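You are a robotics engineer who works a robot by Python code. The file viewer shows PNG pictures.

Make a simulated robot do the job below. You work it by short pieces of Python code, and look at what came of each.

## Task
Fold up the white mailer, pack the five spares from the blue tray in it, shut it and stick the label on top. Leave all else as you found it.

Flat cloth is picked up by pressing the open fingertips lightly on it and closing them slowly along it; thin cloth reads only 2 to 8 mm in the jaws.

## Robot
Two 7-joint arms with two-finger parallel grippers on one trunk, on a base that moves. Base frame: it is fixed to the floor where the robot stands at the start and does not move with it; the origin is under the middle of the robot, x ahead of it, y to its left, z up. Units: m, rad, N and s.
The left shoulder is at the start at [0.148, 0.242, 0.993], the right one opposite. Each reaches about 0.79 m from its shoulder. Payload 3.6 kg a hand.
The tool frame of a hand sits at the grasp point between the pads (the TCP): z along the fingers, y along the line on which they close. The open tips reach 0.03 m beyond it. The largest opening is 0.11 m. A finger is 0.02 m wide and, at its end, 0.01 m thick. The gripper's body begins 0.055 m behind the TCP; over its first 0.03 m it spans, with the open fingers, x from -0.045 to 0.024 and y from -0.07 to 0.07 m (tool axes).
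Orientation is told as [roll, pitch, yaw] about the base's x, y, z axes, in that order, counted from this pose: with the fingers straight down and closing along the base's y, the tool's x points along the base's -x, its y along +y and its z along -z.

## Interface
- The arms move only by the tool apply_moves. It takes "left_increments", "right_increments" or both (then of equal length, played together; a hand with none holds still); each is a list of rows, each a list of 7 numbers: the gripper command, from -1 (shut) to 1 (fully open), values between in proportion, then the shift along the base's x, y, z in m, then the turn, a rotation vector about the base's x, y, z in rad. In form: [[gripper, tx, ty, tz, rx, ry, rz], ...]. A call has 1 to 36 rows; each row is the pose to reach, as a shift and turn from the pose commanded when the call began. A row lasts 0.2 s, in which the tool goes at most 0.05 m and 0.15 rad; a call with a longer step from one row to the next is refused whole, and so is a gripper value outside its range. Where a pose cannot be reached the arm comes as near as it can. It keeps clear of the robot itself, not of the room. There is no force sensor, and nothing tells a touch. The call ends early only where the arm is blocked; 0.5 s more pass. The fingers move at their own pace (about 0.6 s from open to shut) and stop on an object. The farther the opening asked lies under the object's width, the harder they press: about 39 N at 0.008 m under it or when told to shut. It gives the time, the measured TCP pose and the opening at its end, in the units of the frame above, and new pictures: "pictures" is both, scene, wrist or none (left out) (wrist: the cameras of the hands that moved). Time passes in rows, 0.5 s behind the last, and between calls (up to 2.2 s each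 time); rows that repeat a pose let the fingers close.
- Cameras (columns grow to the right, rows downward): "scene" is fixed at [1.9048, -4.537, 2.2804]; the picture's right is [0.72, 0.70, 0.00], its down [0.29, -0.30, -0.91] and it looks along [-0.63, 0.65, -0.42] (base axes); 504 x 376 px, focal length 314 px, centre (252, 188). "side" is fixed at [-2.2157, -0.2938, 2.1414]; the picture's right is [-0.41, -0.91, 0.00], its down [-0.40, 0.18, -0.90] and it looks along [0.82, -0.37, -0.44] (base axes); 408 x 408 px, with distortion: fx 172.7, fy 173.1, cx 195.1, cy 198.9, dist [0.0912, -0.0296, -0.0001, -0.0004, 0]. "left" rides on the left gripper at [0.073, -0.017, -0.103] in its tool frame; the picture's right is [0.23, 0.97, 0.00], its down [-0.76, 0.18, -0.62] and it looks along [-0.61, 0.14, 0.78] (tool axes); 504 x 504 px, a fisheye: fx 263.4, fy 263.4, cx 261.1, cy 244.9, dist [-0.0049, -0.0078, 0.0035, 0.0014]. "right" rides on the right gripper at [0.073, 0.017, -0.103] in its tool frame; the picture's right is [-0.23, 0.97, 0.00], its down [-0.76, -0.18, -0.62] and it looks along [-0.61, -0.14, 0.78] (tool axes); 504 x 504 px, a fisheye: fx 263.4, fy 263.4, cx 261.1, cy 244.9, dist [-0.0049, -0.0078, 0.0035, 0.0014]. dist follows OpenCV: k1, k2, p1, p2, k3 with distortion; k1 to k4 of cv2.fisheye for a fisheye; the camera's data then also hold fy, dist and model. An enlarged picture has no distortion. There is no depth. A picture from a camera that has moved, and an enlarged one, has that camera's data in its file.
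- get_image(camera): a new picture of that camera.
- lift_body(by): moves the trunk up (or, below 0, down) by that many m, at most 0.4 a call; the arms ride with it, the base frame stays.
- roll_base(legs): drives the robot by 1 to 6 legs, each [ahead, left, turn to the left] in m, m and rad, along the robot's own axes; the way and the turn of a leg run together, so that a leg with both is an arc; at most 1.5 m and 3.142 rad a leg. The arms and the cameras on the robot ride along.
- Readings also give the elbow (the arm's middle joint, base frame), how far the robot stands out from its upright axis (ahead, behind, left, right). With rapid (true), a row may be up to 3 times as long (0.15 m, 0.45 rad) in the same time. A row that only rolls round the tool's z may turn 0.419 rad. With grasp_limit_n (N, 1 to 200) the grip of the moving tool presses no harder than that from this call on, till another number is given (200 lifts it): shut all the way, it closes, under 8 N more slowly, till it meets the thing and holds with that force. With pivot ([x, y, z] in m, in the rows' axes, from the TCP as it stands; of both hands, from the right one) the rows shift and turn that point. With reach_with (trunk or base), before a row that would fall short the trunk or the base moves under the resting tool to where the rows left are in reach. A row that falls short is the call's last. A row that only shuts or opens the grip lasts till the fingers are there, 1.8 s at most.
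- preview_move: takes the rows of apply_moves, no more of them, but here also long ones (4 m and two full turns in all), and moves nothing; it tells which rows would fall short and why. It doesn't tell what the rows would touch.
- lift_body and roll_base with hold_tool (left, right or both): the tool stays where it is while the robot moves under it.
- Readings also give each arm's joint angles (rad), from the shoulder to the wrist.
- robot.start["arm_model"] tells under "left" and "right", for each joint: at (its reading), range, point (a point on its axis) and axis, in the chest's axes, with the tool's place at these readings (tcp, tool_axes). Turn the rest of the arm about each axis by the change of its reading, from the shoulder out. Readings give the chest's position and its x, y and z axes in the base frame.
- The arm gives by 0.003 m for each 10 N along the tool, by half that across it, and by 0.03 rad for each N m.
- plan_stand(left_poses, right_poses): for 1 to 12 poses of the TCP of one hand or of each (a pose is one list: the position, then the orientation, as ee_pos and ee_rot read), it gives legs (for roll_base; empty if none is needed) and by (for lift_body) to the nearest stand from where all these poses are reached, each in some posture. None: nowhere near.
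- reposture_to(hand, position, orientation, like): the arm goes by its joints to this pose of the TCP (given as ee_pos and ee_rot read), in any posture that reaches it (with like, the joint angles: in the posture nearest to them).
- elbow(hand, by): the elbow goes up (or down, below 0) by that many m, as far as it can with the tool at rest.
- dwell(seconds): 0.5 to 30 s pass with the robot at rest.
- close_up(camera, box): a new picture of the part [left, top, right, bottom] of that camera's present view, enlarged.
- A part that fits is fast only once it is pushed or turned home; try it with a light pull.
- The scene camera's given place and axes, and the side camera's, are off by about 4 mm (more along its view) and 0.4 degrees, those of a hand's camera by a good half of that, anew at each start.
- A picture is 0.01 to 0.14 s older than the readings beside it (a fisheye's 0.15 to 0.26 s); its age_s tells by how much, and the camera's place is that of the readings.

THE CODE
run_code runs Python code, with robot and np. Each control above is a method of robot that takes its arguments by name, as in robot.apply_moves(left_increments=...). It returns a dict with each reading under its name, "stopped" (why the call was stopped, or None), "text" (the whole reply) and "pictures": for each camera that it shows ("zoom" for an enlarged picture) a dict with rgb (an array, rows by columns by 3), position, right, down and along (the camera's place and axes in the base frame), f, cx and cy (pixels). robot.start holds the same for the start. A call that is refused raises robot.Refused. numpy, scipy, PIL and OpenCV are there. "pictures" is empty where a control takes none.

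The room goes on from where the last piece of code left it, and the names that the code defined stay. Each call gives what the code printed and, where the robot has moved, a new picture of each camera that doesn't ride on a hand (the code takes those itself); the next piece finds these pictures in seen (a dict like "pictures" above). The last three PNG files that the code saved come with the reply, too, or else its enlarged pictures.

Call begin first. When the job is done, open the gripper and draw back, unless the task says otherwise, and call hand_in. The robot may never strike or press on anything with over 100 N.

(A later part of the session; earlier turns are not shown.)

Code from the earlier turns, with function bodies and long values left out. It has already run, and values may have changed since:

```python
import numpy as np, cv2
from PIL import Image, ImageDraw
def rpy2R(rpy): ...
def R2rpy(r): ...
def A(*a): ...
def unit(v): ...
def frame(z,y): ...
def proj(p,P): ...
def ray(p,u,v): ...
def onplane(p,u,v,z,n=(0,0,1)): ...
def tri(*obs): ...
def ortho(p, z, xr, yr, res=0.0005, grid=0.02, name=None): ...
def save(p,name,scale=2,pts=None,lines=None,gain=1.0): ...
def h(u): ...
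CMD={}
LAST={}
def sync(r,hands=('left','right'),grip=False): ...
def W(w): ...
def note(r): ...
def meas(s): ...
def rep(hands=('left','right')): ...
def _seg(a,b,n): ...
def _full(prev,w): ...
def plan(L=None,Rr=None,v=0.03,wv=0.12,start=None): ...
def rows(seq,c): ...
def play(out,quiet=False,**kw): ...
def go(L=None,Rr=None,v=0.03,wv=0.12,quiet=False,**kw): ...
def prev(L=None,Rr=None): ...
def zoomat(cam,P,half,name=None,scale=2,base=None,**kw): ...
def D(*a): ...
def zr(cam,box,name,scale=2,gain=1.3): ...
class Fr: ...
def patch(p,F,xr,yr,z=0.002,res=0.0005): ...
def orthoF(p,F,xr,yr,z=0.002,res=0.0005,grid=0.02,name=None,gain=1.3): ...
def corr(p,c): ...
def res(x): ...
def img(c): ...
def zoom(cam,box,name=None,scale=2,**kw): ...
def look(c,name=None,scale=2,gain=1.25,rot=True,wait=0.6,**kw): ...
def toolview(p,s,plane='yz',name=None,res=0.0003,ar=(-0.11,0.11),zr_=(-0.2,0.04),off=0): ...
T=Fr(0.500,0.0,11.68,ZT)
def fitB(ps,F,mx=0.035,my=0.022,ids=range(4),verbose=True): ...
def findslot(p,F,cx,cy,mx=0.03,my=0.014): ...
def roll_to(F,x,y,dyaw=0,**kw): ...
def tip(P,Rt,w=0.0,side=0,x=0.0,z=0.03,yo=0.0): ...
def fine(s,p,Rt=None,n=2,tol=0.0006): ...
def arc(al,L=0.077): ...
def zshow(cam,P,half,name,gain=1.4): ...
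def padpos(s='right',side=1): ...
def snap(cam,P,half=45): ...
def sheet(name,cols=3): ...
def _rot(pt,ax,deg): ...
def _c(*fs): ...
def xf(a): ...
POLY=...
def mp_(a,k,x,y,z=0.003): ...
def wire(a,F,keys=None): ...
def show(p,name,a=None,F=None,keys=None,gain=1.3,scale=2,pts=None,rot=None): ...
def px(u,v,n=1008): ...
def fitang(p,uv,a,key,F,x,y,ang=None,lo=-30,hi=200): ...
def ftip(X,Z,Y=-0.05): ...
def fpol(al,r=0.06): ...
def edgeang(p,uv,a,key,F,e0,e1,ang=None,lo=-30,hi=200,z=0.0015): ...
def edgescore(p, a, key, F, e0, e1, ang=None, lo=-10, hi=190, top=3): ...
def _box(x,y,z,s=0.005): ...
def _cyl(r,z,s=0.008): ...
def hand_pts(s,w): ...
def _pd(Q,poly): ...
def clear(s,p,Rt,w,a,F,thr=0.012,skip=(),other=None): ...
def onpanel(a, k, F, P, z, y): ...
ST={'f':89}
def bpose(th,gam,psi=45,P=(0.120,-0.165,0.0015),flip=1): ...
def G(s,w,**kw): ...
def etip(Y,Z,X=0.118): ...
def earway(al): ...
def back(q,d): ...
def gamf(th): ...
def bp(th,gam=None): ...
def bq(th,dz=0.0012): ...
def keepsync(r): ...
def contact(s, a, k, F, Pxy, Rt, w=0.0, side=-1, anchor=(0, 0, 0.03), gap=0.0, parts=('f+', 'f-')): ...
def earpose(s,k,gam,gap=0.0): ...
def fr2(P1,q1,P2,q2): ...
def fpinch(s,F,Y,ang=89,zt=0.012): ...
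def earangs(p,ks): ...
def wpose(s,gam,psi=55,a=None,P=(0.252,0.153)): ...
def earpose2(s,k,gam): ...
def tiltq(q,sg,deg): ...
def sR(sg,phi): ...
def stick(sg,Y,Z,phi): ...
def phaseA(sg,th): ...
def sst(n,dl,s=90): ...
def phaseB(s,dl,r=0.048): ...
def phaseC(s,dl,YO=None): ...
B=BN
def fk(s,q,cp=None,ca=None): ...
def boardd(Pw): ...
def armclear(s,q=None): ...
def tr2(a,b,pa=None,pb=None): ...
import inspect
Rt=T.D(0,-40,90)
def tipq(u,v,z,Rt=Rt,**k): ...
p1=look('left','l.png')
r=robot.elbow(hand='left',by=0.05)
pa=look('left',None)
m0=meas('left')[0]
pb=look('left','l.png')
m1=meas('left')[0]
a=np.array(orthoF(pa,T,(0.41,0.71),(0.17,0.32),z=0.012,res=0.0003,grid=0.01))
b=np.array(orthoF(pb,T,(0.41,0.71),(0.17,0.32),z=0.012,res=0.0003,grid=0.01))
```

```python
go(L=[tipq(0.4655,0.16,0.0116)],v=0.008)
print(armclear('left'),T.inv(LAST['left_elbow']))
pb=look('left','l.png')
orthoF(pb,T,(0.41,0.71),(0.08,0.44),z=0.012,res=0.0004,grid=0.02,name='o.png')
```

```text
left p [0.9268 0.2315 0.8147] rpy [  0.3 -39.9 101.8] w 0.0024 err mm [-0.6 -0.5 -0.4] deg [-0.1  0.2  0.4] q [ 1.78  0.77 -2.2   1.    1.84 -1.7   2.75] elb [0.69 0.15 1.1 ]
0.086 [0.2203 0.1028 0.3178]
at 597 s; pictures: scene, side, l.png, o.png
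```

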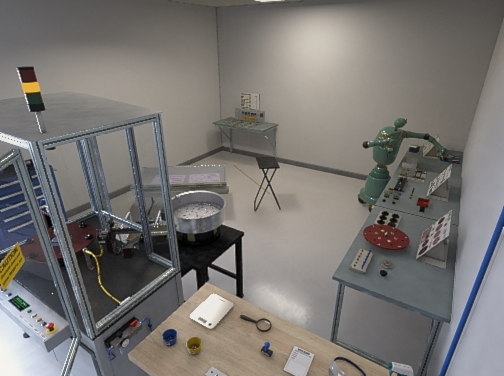

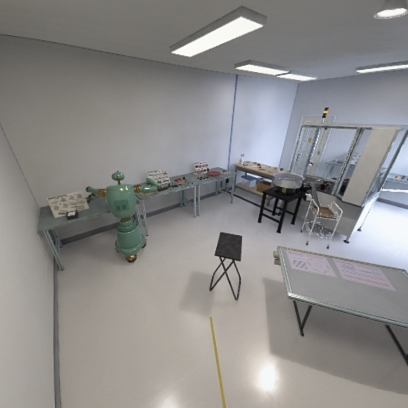

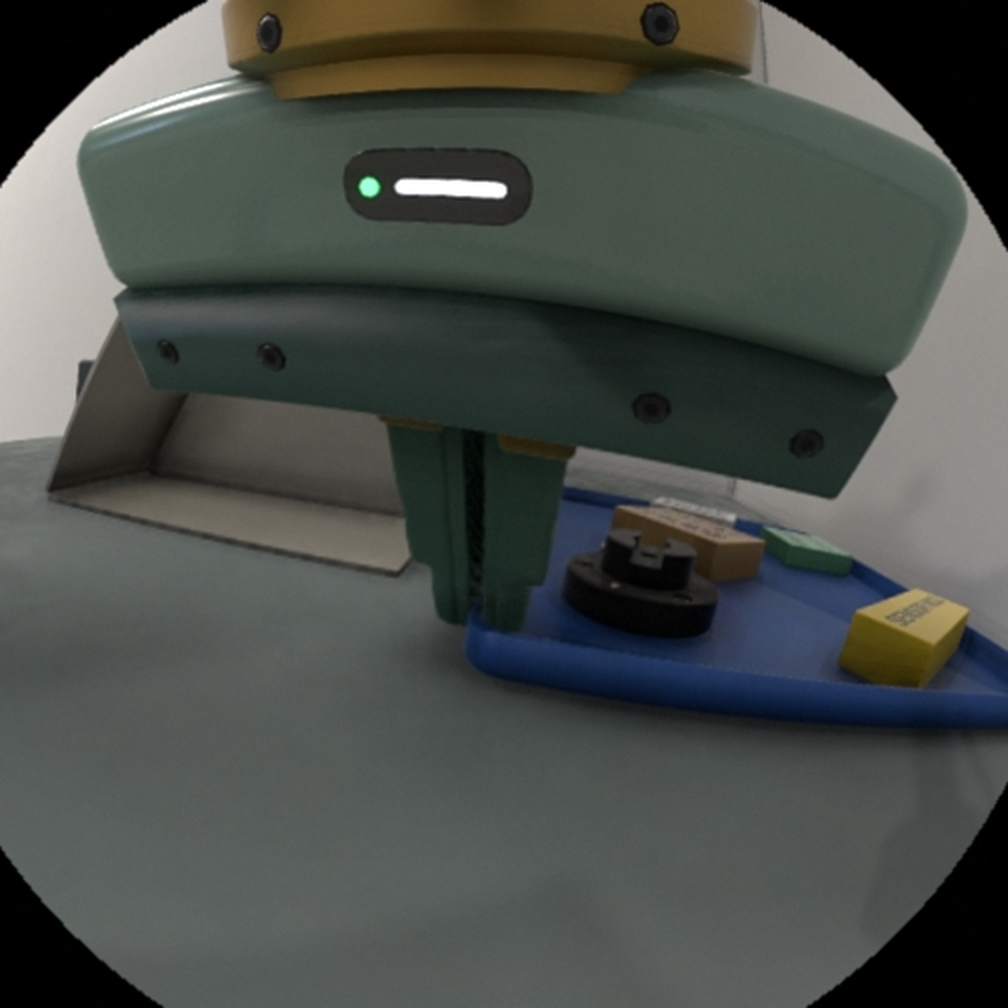

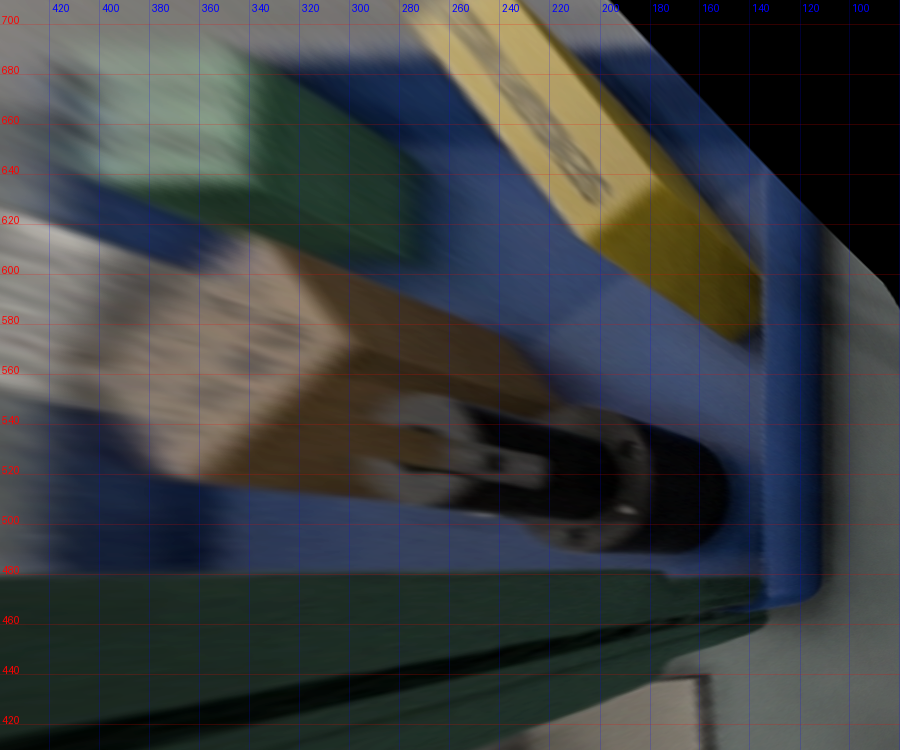

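```python
for v in (0.08,0.0,-0.05,-0.12): print(v,prev(L=[tipq(0.4655,v,0.0116)])['text'])
go(L=[tipq(0.4655,0.06,0.0116)],v=0.012)
print(armclear('left'),T.inv(LAST['left_elbow']))
go(L=[tipq(0.4655,0.0,0.0116)],v=0.012)
print(armclear('left'),T.inv(LAST['left_elbow']))
pb=look('left','l.png')
zoom('scene',[395,122,465,174],'s.png')
```

```text
every row is in reach
0.08 every row is in reach
every row is in reach
0.0 every row is in reach
every row is in reach
-0.05 every row is in reach
every row is in reach
-0.12 every row is in reach
left p [0.9464 0.1342 0.8134] rpy [  0.3 -39.9 101.8] w 0.0024 err mm [-1.2  0.1 -1.7] deg [-0.1  0.2  0.4] q [ 1.76  0.59 -2.17  0.98  1.96 -1.84  2.93] elb [0.73 0.1  1.09]
0.148 [0.2419 0.0475 0.3113]
left p [0.9581 0.0751 0.8127] rpy [  0.3 -40.  101.9] w 0.0024 err mm [-1.7 -0.3 -2.4] deg [-0.   0.3  0.5] q [ 1.73  0.44 -2.15  0.88  2.04 -1.91  3.  ] elb [0.74 0.05 1.08]
0.187 [0.2475 0.0038 0.3027]
at 601 s; pictures: scene, side, l.png, s.png
```

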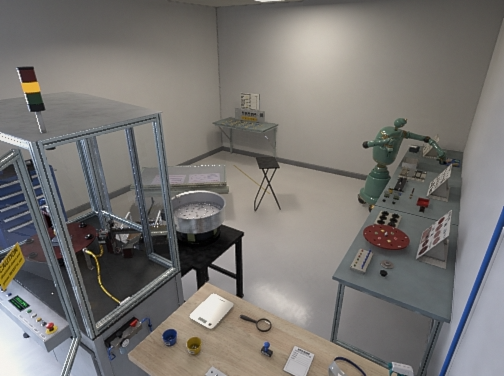

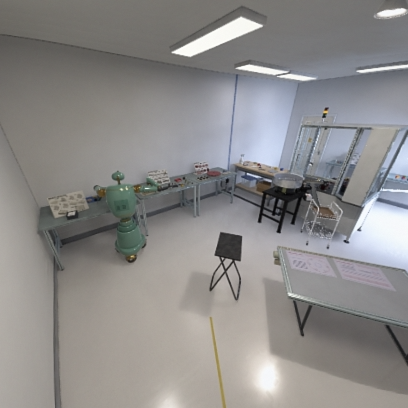

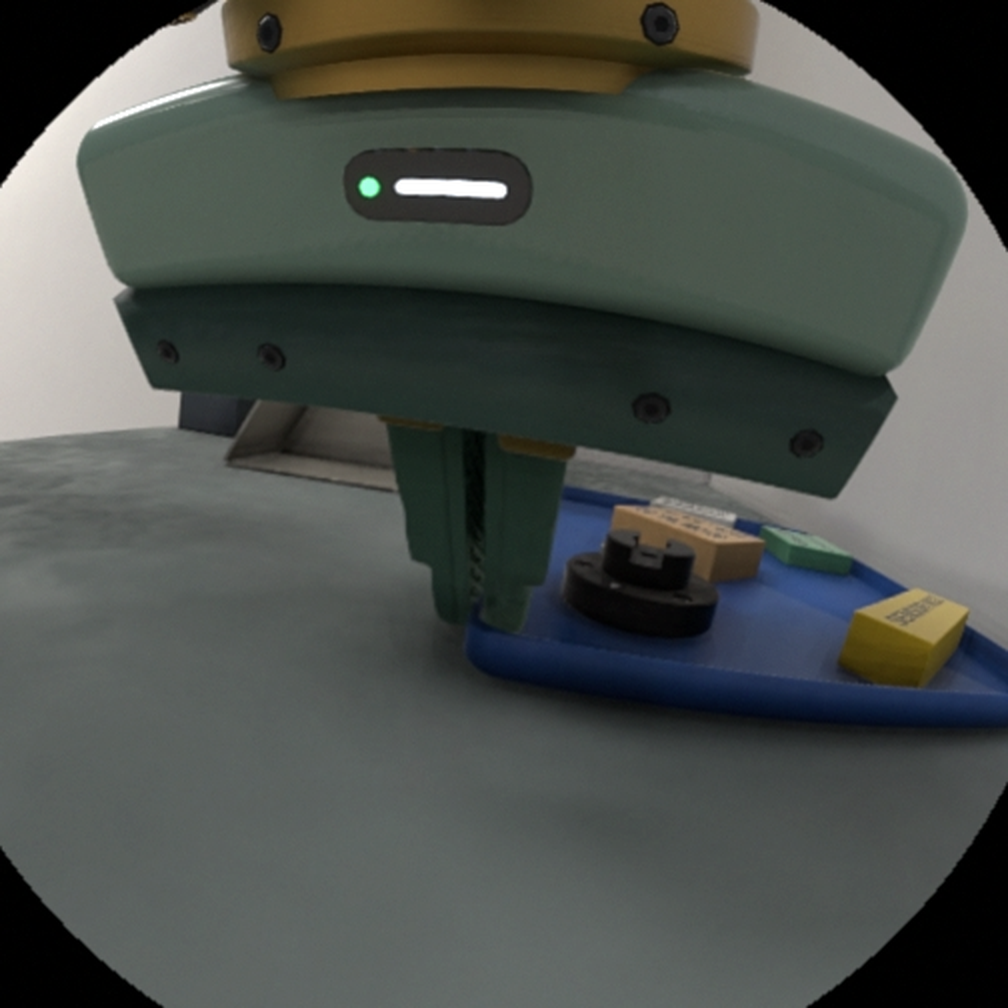

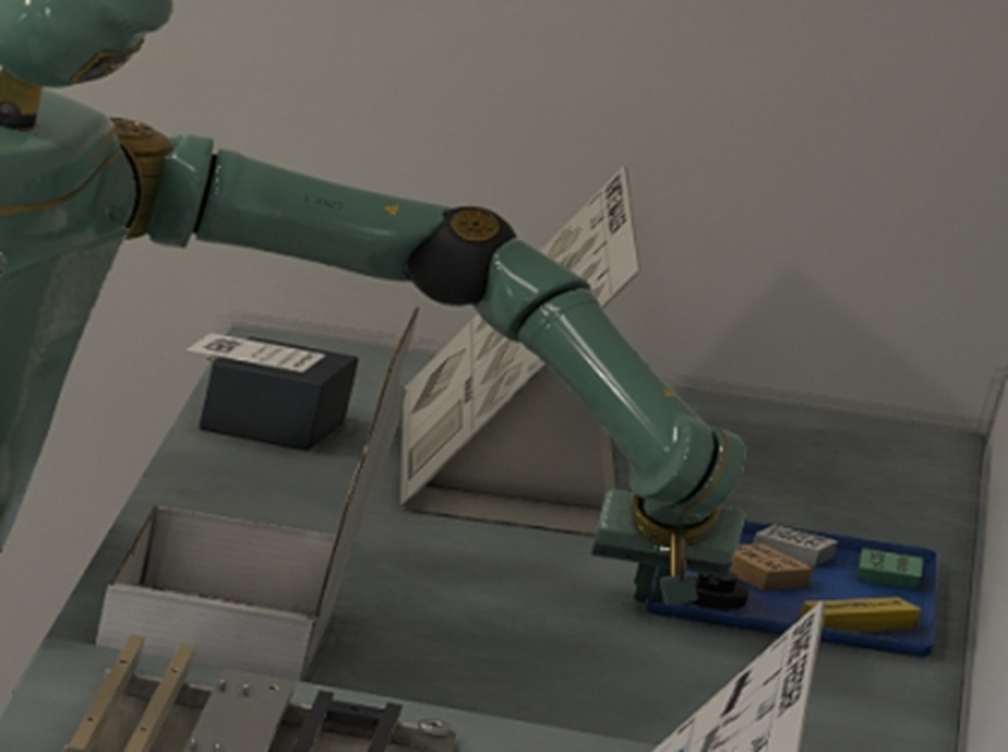

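```python
go(L=[dict(w=0.024,n=4)],quiet=True)
go(L=[tipq(0.4655,-0.005,0.05)],v=0.012)
go(L=[dict(p=T.p(0.45,0.0,0.14),R=T.D(0,0,70))],v=0.03)
go(L=[dict(p=T.p(0.43,0.03,0.16),R=T.D(0,-10,0),w=0.11)],v=0.03,wv=0.14)
print(armclear('left'),T.inv(LAST['left_elbow']))
p3=look('left','l.png')
orthoF(p3,T,(0.42,0.72),(-0.06,0.28),z=0.012,res=0.0004,grid=0.02,name='o.png')
```

```text
left p [0.9602 0.07   0.8537] rpy [  0.2 -40.  101.6] w 0.0241 err mm [-0.6 -0.5  0.2] deg [0.  0.2 0.1] q [ 1.84  0.45 -2.22  0.96  2.13 -1.95  3.02] elb [0.74 0.05 1.12]
left p [0.939  0.0938 0.9204] rpy [-0.1  0.  81.6] w 0.0241 err mm [-1.7  2.7 -0.1] deg [-0.  -0.1 -0. ] q [ 1.98  0.94 -1.92  1.28  2.26 -1.7   2.36] elb [0.67 0.18 1.15]
left p [0.914  0.1159 0.9401] rpy [ 0.4 -9.9 11.3] w 0.11 err mm [-1.  -0.5 -0.4] deg [ 0.4  0.2 -0.3] q [ 1.91  1.16 -1.72  1.58  2.02 -1.7   1.25] elb [0.62 0.23 1.14]
0.1 [0.16   0.1989 0.3565]
at 609 s; pictures: scene, side, l.png, o.png
```

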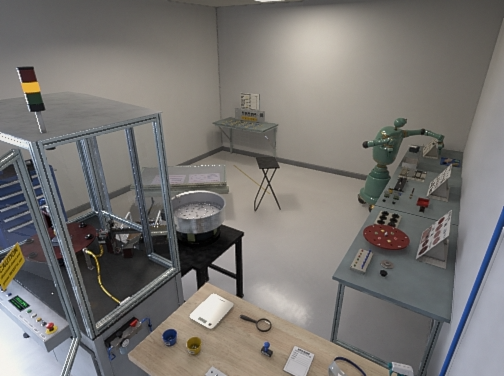

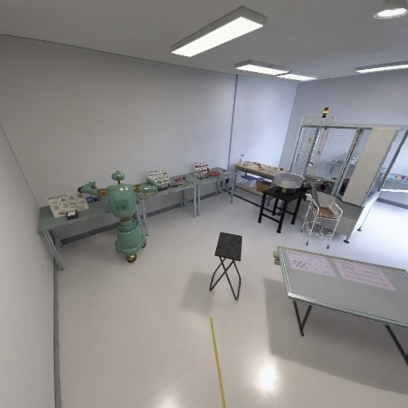

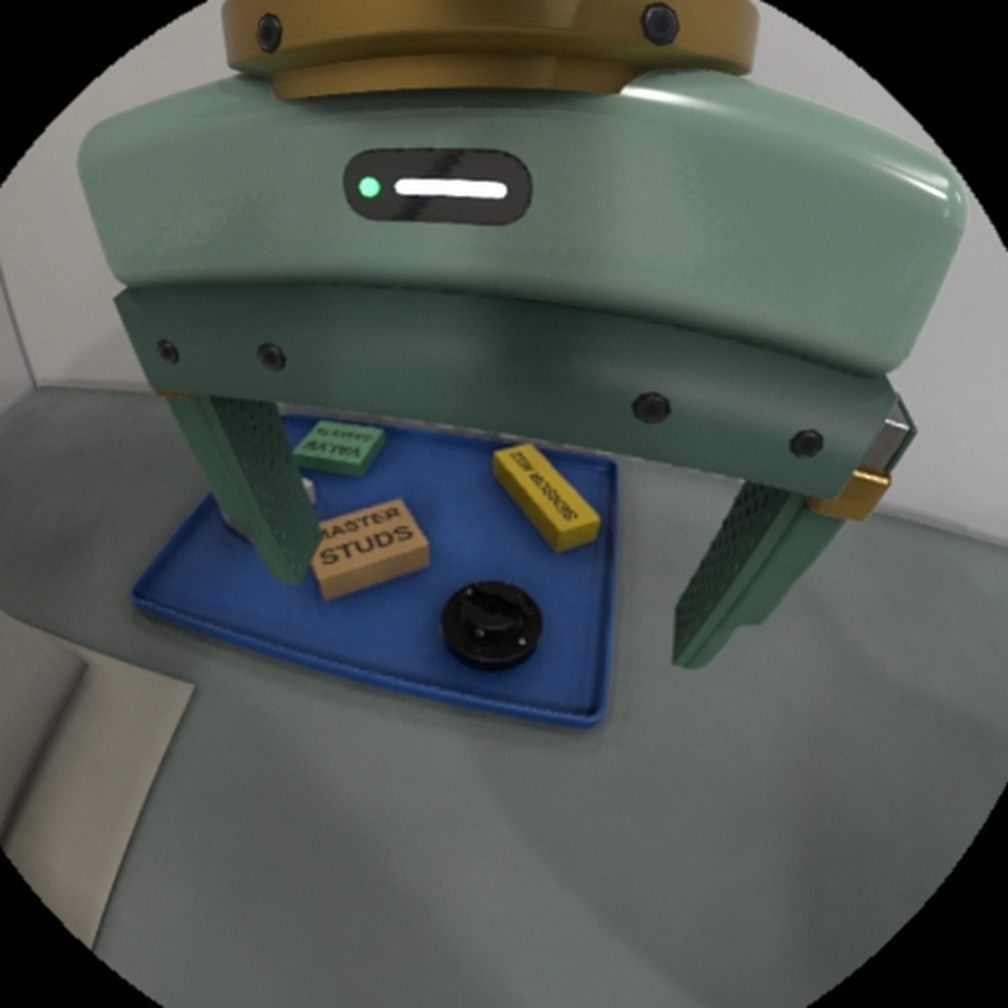

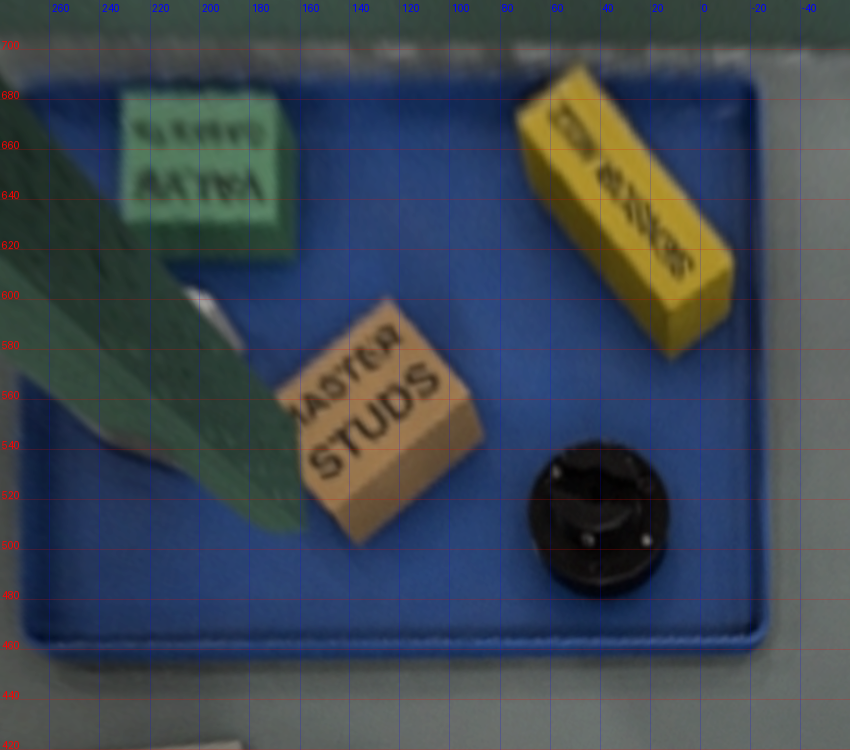

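```python
Rv=T.D(0,0,-90)
go(L=[dict(p=T.p(0.463,0.03,0.12),R=Rv,w=0.026)],v=0.03,wv=0.14)
r=robot.elbow(hand='left',by=0.06); note(r); sync(r); print(armclear('left'),T.inv(LAST['left_elbow']))
go(L=[tipq(0.463,0.07,0.035,Rv)],v=0.015)
print(armclear('left'),T.inv(LAST['left_elbow']))
p4=look('left','l.png')
orthoF(p4,T,(0.42,0.56),(-0.04,0.16),z=0.012,res=0.00025,grid=0.01,name='o.png')
```

```text
left p [0.9458 0.1225 0.8984] rpy [ -0.1   0.4 -78.4] w 0.0261 err mm [-1.5 -0.6 -2.1] deg [ 0.4  0.1 -0.1] q [ 1.75  0.97 -1.61  1.19  2.14 -1.82 -0.47] elb [0.66 0.19 1.11]
0.095 [0.2019 0.1325 0.3944]
left p [0.9399 0.1624 0.8453] rpy [ -0.1  -0.2 -78.3] w 0.0261 err mm [ 0.7  0.1 -0.2] deg [-0.2  0.  -0. ] q [ 1.91  0.95 -2.11  1.09  2.27 -1.44 -0.77] elb [0.66 0.18 1.13]
0.049 [0.1985 0.147  0.3467]
at 616 s; pictures: scene, side, l.png, o.png
```

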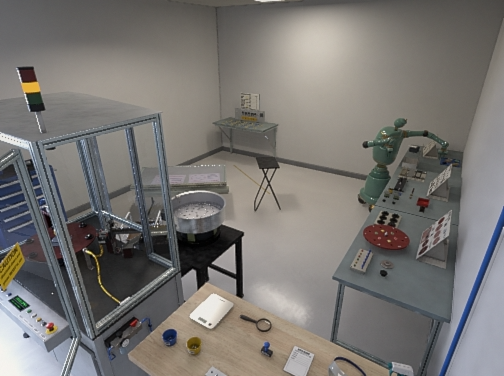

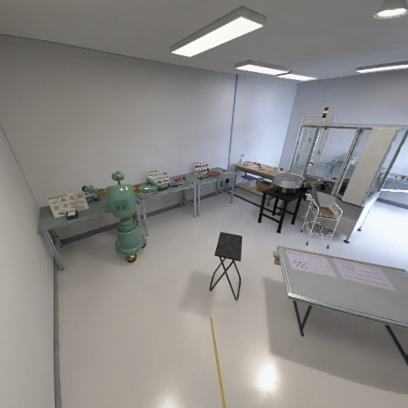

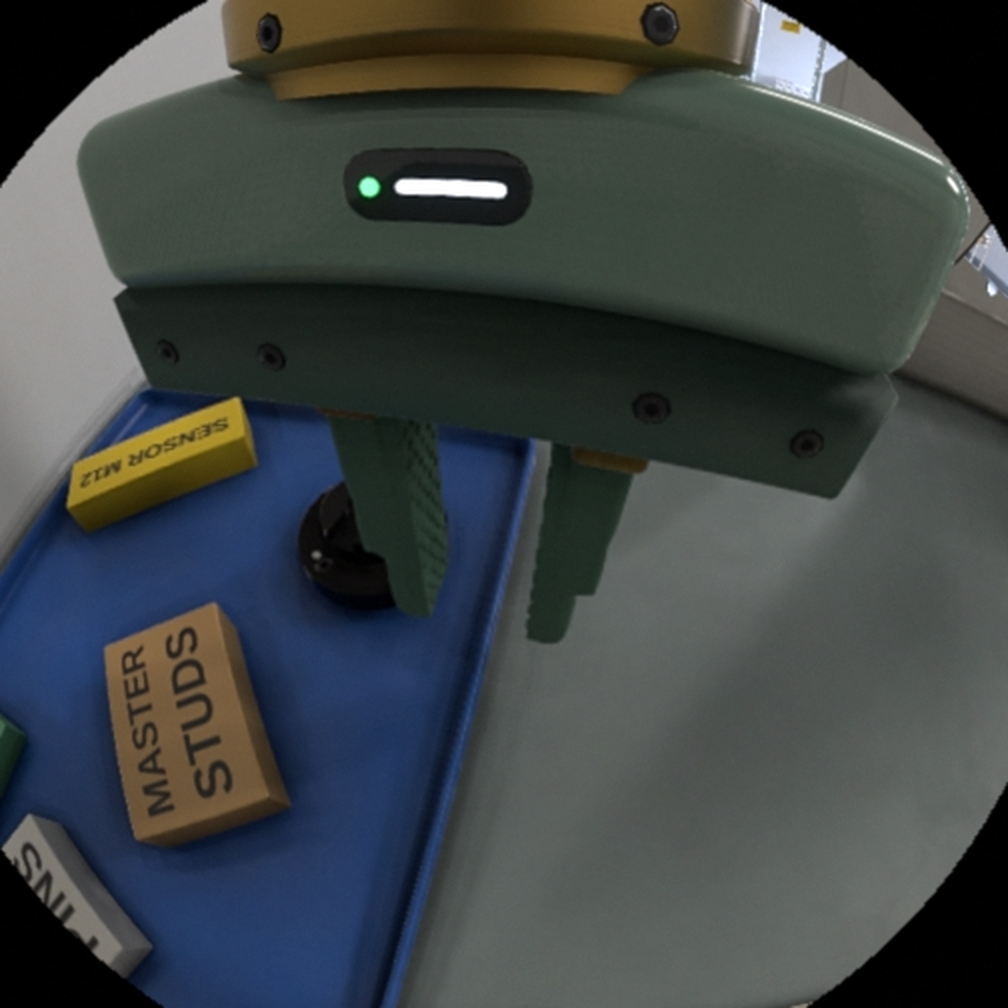

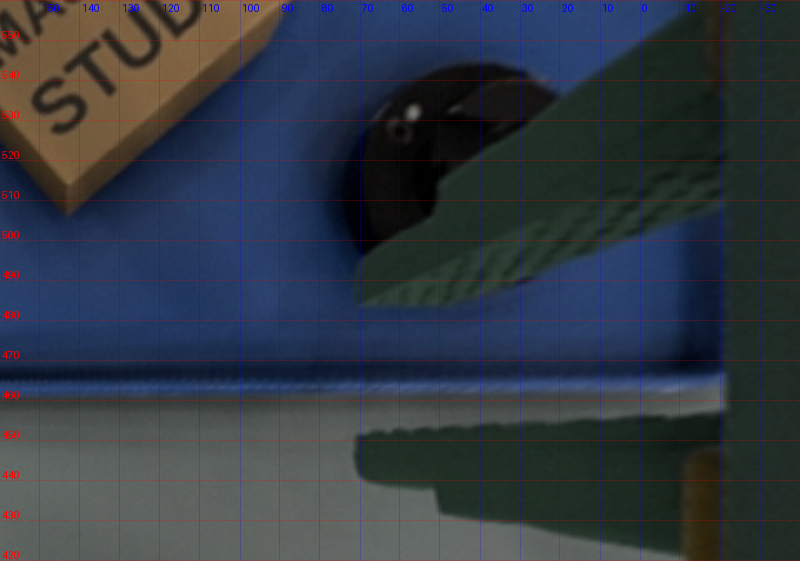

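```python
go(L=[tipq(0.4637,0.08,0.018,Rv)],v=0.008,quiet=True)
go(L=[tipq(0.4637,0.08,0.005,Rv)],v=0.005)
fine('left',tipq(0.4637,0.08,0.005,Rv)['p'])
print(armclear('left'),T.inv(LAST['left_elbow']))
go(L=[dict(g=-1,n=5)])
off=CMD['left']['p']-tipq(0.4637,0.08,0.005,Rv)['p']
go(L=[tipq(0.4637,0.0,0.0058,Rv)],v=0.01)
go(L=[tipq(0.4637,-0.06,0.0058,Rv)],v=0.01)
print(armclear('left'),T.inv(LAST['left_elbow']))
p4=look('left','l.png')
orthoF(p4,T,(0.38,0.70),(-0.18,0.24),z=0.012,res=0.0005,grid=0.02,name='o.png')
print(clear('left',tipq(0.27,-0.06,0.005,Rv)['p'],Rv,0.003,ST,B,thr=0.04))
```

```text
left p [0.937  0.1722 0.8144] rpy [ -0.1  -0.2 -78.3] w 0.0261 err mm [-0.9 -0.  -1.1] deg [-0.2  0.  -0. ] q [ 1.83  0.94 -2.09  1.04  2.25 -1.38 -0.83] elb [0.67 0.18 1.11]
left fine err mm [ 0.5  1.  -0.1] offset [-0.5  0.9  0.8]
0.041 [0.2013 0.1455 0.3305]
left p [0.9387 0.1731 0.8171] rpy [  0.2  -0.4 -78. ] w 0.0025 err mm [ 1.3 -0.1  0.8] deg [-0.4 -0.3  0.3] q [ 1.83  0.95 -2.09  1.04  2.25 -1.38 -0.83] elb [0.67 0.18 1.11]
left p [0.9549 0.0943 0.8166] rpy [  0.2  -0.4 -78.2] w 0.0024 err mm [0.8 0.4 0.3] deg [-0.3 -0.3  0.2] q [ 1.83  0.82 -2.1   1.09  2.23 -1.36 -0.66] elb [0.69 0.15 1.12]
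left p [0.9692 0.0345 0.8156] rpy [  0.2  -0.4 -78.2] w 0.0024 err mm [ 3.  -0.6 -0.7] deg [-0.3 -0.3  0.2] q [ 1.84  0.69 -2.12  1.08  2.25 -1.34 -0.57] elb [0.72 0.12 1.12]
0.134 [0.236  0.0736 0.3356]
['f+-table 5', 'f--table 5']
at 626 s; pictures: scene, side, l.png, o.png
```

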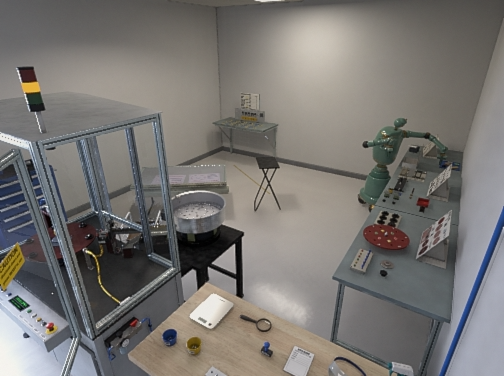

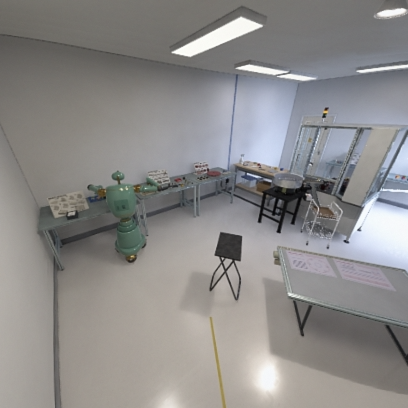

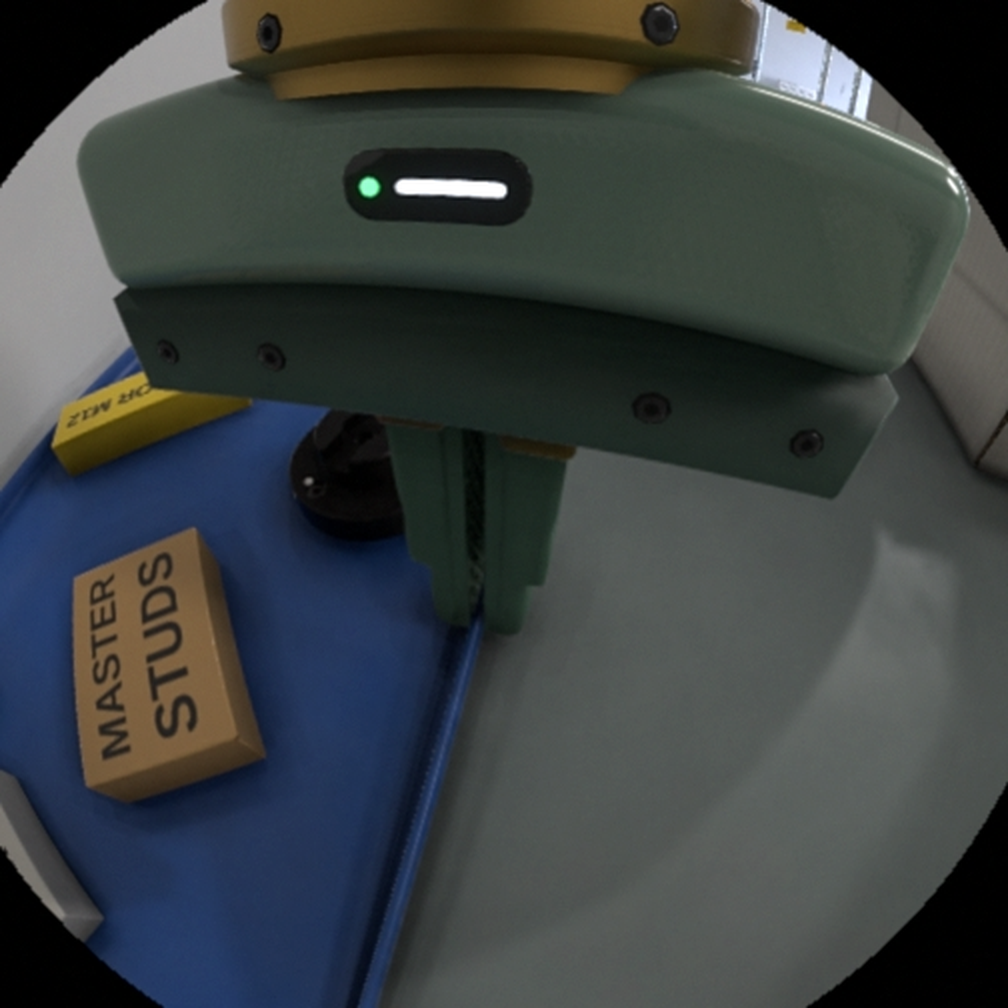

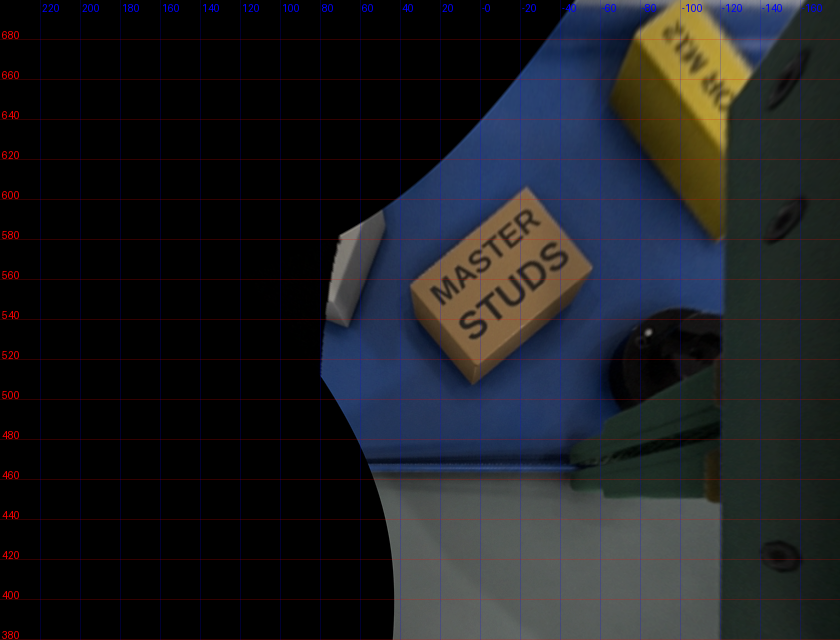

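```python
go(L=[tipq(0.36,-0.06,0.0058,Rv)],v=0.01)
go(L=[tipq(0.27,-0.06,0.0058,Rv)],v=0.01)
print(armclear('left'),T.inv(LAST['left_elbow']), T.inv(meas('left')[0]))
go(L=[dict(w=0.026,n=4)],quiet=True)
go(L=[tipq(0.28,-0.04,0.06,Rv)],v=0.015,quiet=True)
go(L=[dict(p=T.p(0.36,-0.02,0.16),R=Rv)],v=0.03,quiet=True)
go(L=[dict(p=T.p(0.40,-0.02,0.17),R=T.D(0,0,0),w=0.11)],v=0.03,wv=0.14)
print(armclear('left'),T.inv(LAST['left_elbow']))
p5=look('left','l.png')
orthoF(p5,T,(0.24,0.52),(-0.19,0.16),z=0.022,res=0.00035,grid=0.02,name='o.png')
```

```text
left p [0.8666 0.0141 0.8161] rpy [  0.3  -0.3 -78.4] w 0.0024 err mm [ 1.9 -0.  -0.2] deg [-0.2 -0.4 -0.1] q [ 1.93  0.93 -2.16  1.67  1.97 -1.28 -0.2 ] elb [0.67 0.18 1.14]
left p [ 0.778  -0.0029  0.8161] rpy [  0.3  -0.3 -78.4] w 0.0024 err mm [ 1.4  1.2 -0.2] deg [-0.2 -0.4 -0.1] q [ 1.94  1.08 -2.17  2.05  1.78 -1.32  0.1 ] elb [0.63 0.21 1.14]
0.15 [0.1753 0.182  0.3548] [ 0.2717 -0.0591  0.0356]
left p [0.898  0.0608 0.9507] rpy [ 0.3 -0.1 11.7] w 0.1098 err mm [ 2.2 -0.6  0.2] deg [0.3 0.  0.1] q [ 2.24  0.97 -2.18  1.56  2.31 -1.63  1.28] elb [0.65 0.19 1.19]
0.143 [0.1825 0.1583 0.4117]
at 637 s; pictures: scene, side, l.png, o.png
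```

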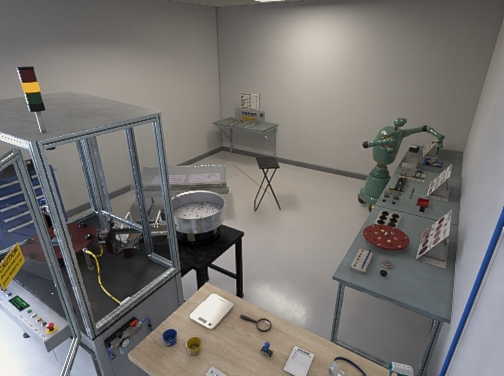

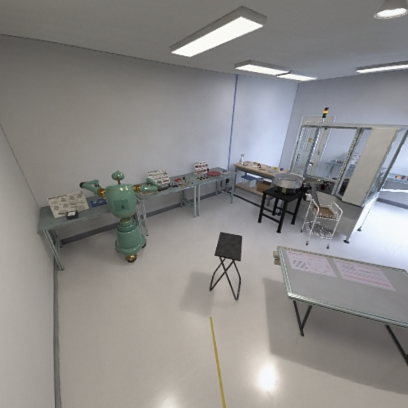

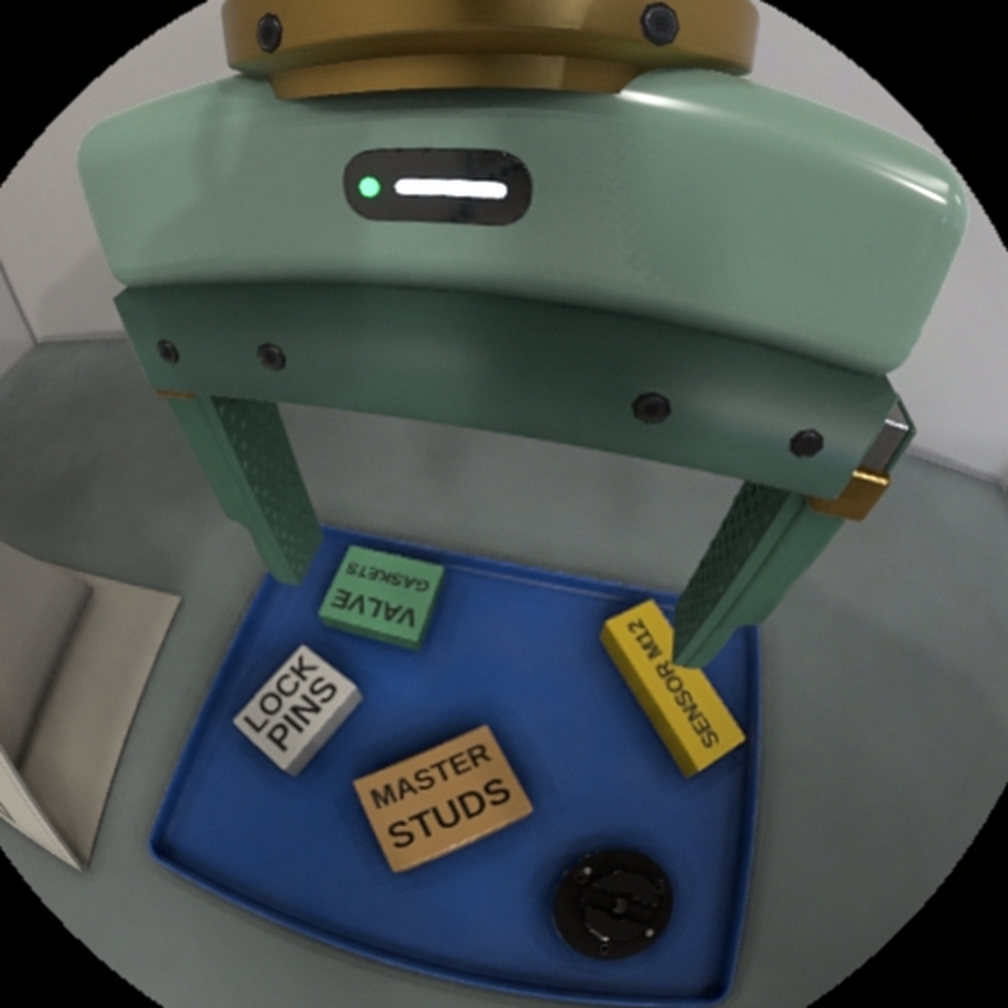

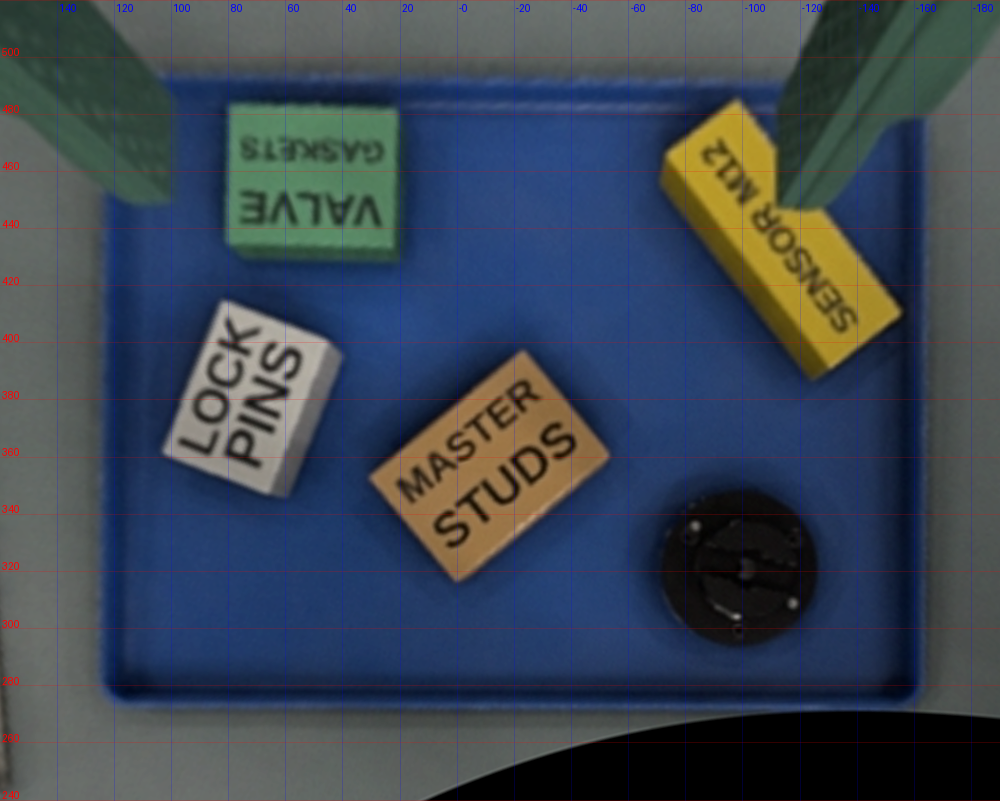

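```python
go(L=[dict(p=T.p(0.33,0.02,0.15),R=T.D(0,0,-10))],v=0.03)
p6=look('left','l.png')
orthoF(p6,T,(0.24,0.52),(-0.19,0.16),z=0.022,res=0.00035,grid=0.02,name='o.png')
print(T.inv(p5['position']),T.inv(p6['position']))
```

```text
left p [0.8207 0.0883 0.9309] rpy [ 0.  -0.3  1.6] w 0.1098 err mm [1.6 1.9 0.4] deg [ 0.  -0.3 -0.1] q [ 2.29  1.25 -2.19  1.89  2.18 -1.68  1.22] elb [0.58 0.25 1.16]
[ 0.3272 -0.0402  0.2714] [0.2563 0.0162 0.2527]
at 639 s; pictures: scene, side, l.png, o.png
```

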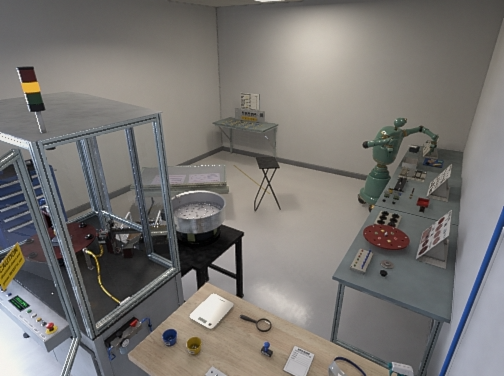

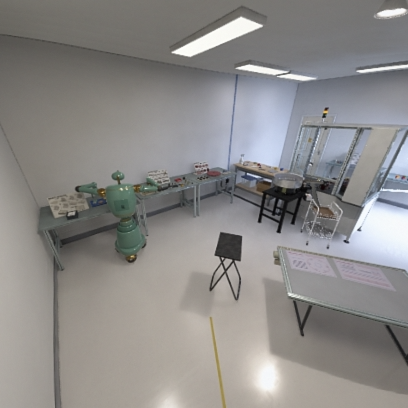

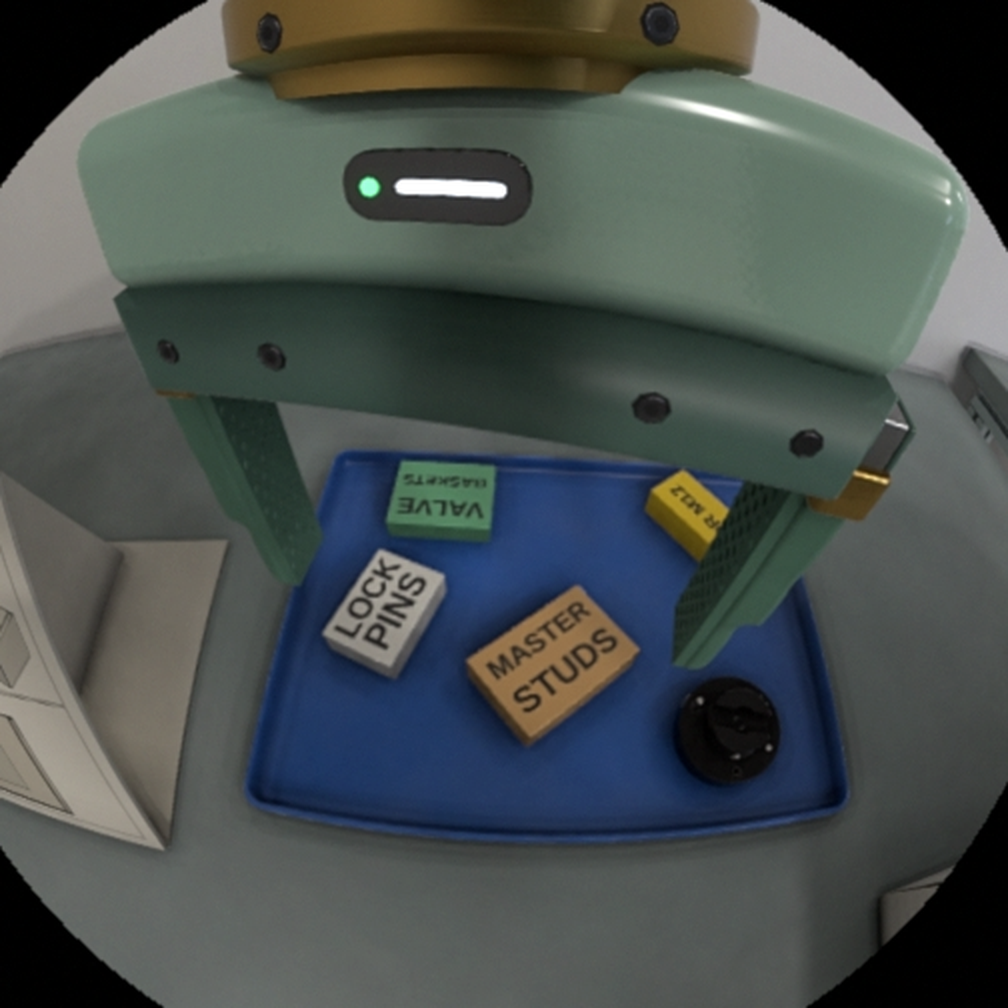

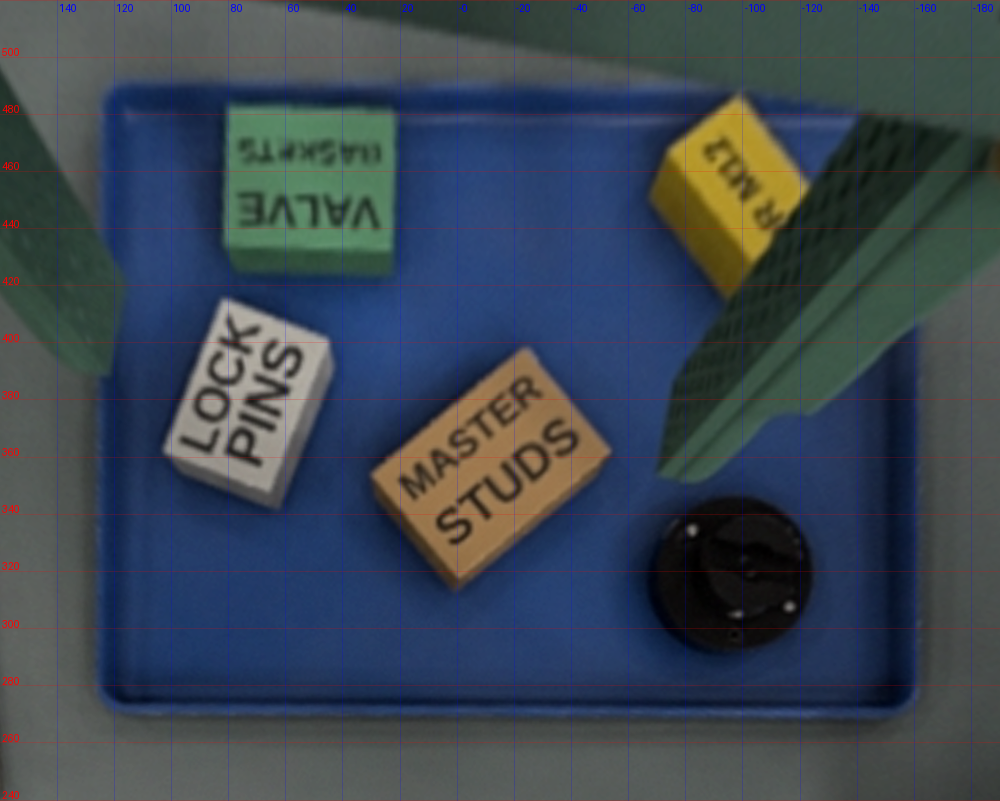

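```python
r=roll_to(T,-0.29,-0.22,dyaw=-18)
print(type(fk('left',LAST['left_joint angles'])), fk('left',LAST['left_joint angles']))
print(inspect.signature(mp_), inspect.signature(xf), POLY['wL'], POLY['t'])
print(ST)
```

```text
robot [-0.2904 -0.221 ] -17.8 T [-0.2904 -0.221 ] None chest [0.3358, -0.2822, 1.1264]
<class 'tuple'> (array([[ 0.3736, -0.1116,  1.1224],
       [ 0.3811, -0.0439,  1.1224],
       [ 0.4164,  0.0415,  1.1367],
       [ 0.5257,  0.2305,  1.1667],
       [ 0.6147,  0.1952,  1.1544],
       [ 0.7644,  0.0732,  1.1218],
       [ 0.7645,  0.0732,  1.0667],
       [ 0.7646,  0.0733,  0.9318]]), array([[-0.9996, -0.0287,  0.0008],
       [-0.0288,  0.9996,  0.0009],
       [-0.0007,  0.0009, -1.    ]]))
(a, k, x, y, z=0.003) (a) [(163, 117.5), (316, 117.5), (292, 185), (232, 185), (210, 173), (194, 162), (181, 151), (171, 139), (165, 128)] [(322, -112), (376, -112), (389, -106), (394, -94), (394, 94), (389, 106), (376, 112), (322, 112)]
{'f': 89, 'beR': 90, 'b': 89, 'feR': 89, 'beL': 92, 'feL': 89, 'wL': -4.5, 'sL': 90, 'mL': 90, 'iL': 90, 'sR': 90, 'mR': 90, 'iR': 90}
at 640 s; pictures: scene, side
```

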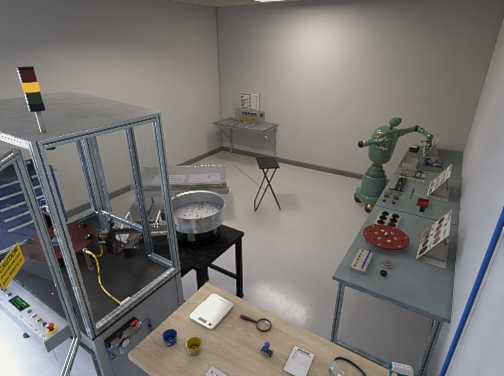

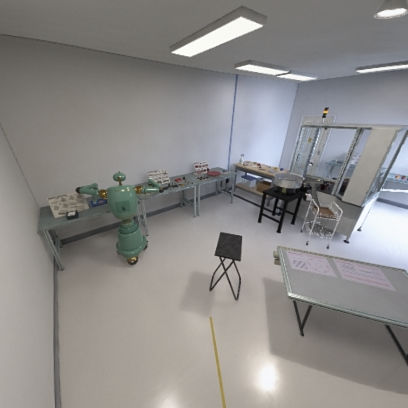

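```python
from matplotlib.path import Path as _P
```

```text
Traceback (most recent call last):
  File "code97", line 1, in <module>
    from matplotlib.path import Path as _P
ModuleNotFoundError: No module named 'matplotlib'
at 640 s; pictures: none, as the robot has not moved
```

```python
import cv2
def panelpts(a,F,keys,step=0.008):
    out=[]
    for k in keys:
        P=np.array(POLY[k],float)/1000; lo,hi=P.min(0),P.max(0); c=(P*1000).astype(np.float32)
        pts=[(x,y) for x in np.linspace(lo[0],hi[0],max(2,int((hi[0]-lo[0])/step))) for y in np.linspace(lo[1],hi[1],max(2,int((hi[1]-lo[1])/step))) if cv2.pointPolygonTest(c,(x*1000,y*1000),False)>=0]+[tuple(q) for q in P]
        M=None
        out+= [F.p(*mp_(a,k,x,y,0.0015)) for x,y in pts]
    return np.array(out)
print(mp_(ST,'t',0.394,0.0))
LP=panelpts(ST,B,['lid','t','wL','wR'],0.012); print(len(LP),T.inv(LP.min(0)),T.inv(LP[LP[:,2].argmax()]))
def armlid(s,P=None):
    P=LP if P is None else P
    J=fk(s,LAST[s+'_joint angles'])[0]
    S=np.vstack([np.linspace(J[i],J[i+1],12) for i in range(2,6)])
    return round(float(np.sqrt(((S[:,None]-P[None])**2).sum(-1)).min()-0.045),3)
def st(s='left'): print('   board',armclear(s),'lid',armlid(s),'elb',T.inv(LAST[s+'_elbow']).round(3),'tcp',T.inv(LAST[s+'_ee_pos']).round(3),'q',np.round(LAST[s+'_joint angles'],2))
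R0=T.D(0,0,0)
ways=[T.p(0.20,0.0,0.17),T.p(0.125,-0.07,0.17),T.p(0.105,-0.19,0.17),T.p(0.11,-0.32,0.17)]
for p in ways: print(clear('left',p,R0,0.07,ST,B,thr=0.04))
print(prev(L=[dict(p=p,R=R0) for p in ways])['text'])
for p in ways:
    go(L=[dict(p=p,R=R0,w=0.07)],quiet=True); st()
p7=look('left',None); show(p7,'l.png',ST,B,['f','b','mL','mR','lid'])
```

```text
[0.0869 0.     0.3125]
465 [ 0.1524 -0.4909  0.0785] [ 0.2234 -0.4056  0.3125]
[]
[]
[]
[]
every row is in reach
every row is in reach
   board 0.215 lid 0.122 elb [0.041 0.243 0.376] tcp [ 0.2   -0.001  0.171] q [ 2.4   1.37 -2.17  2.2   2.23 -1.82  1.68]
   board 0.274 lid 0.109 elb [0.078 0.211 0.404] tcp [ 0.125 -0.071  0.17 ] q [ 2.38  1.2  -2.13  2.47  2.22 -1.7   2.03]
   board 0.266 lid 0.077 elb [0.151 0.083 0.447] tcp [ 0.104 -0.191  0.17 ] q [ 2.28  0.7  -2.01  2.35  2.19 -1.47  2.28]
   board 0.327 lid 0.068 elb [ 0.165 -0.05   0.451] tcp [ 0.109 -0.32   0.17 ] q [ 2.2   0.28 -1.93  1.97  2.27 -1.44  2.29]
at 646 s; pictures: scene, side, l.png
```

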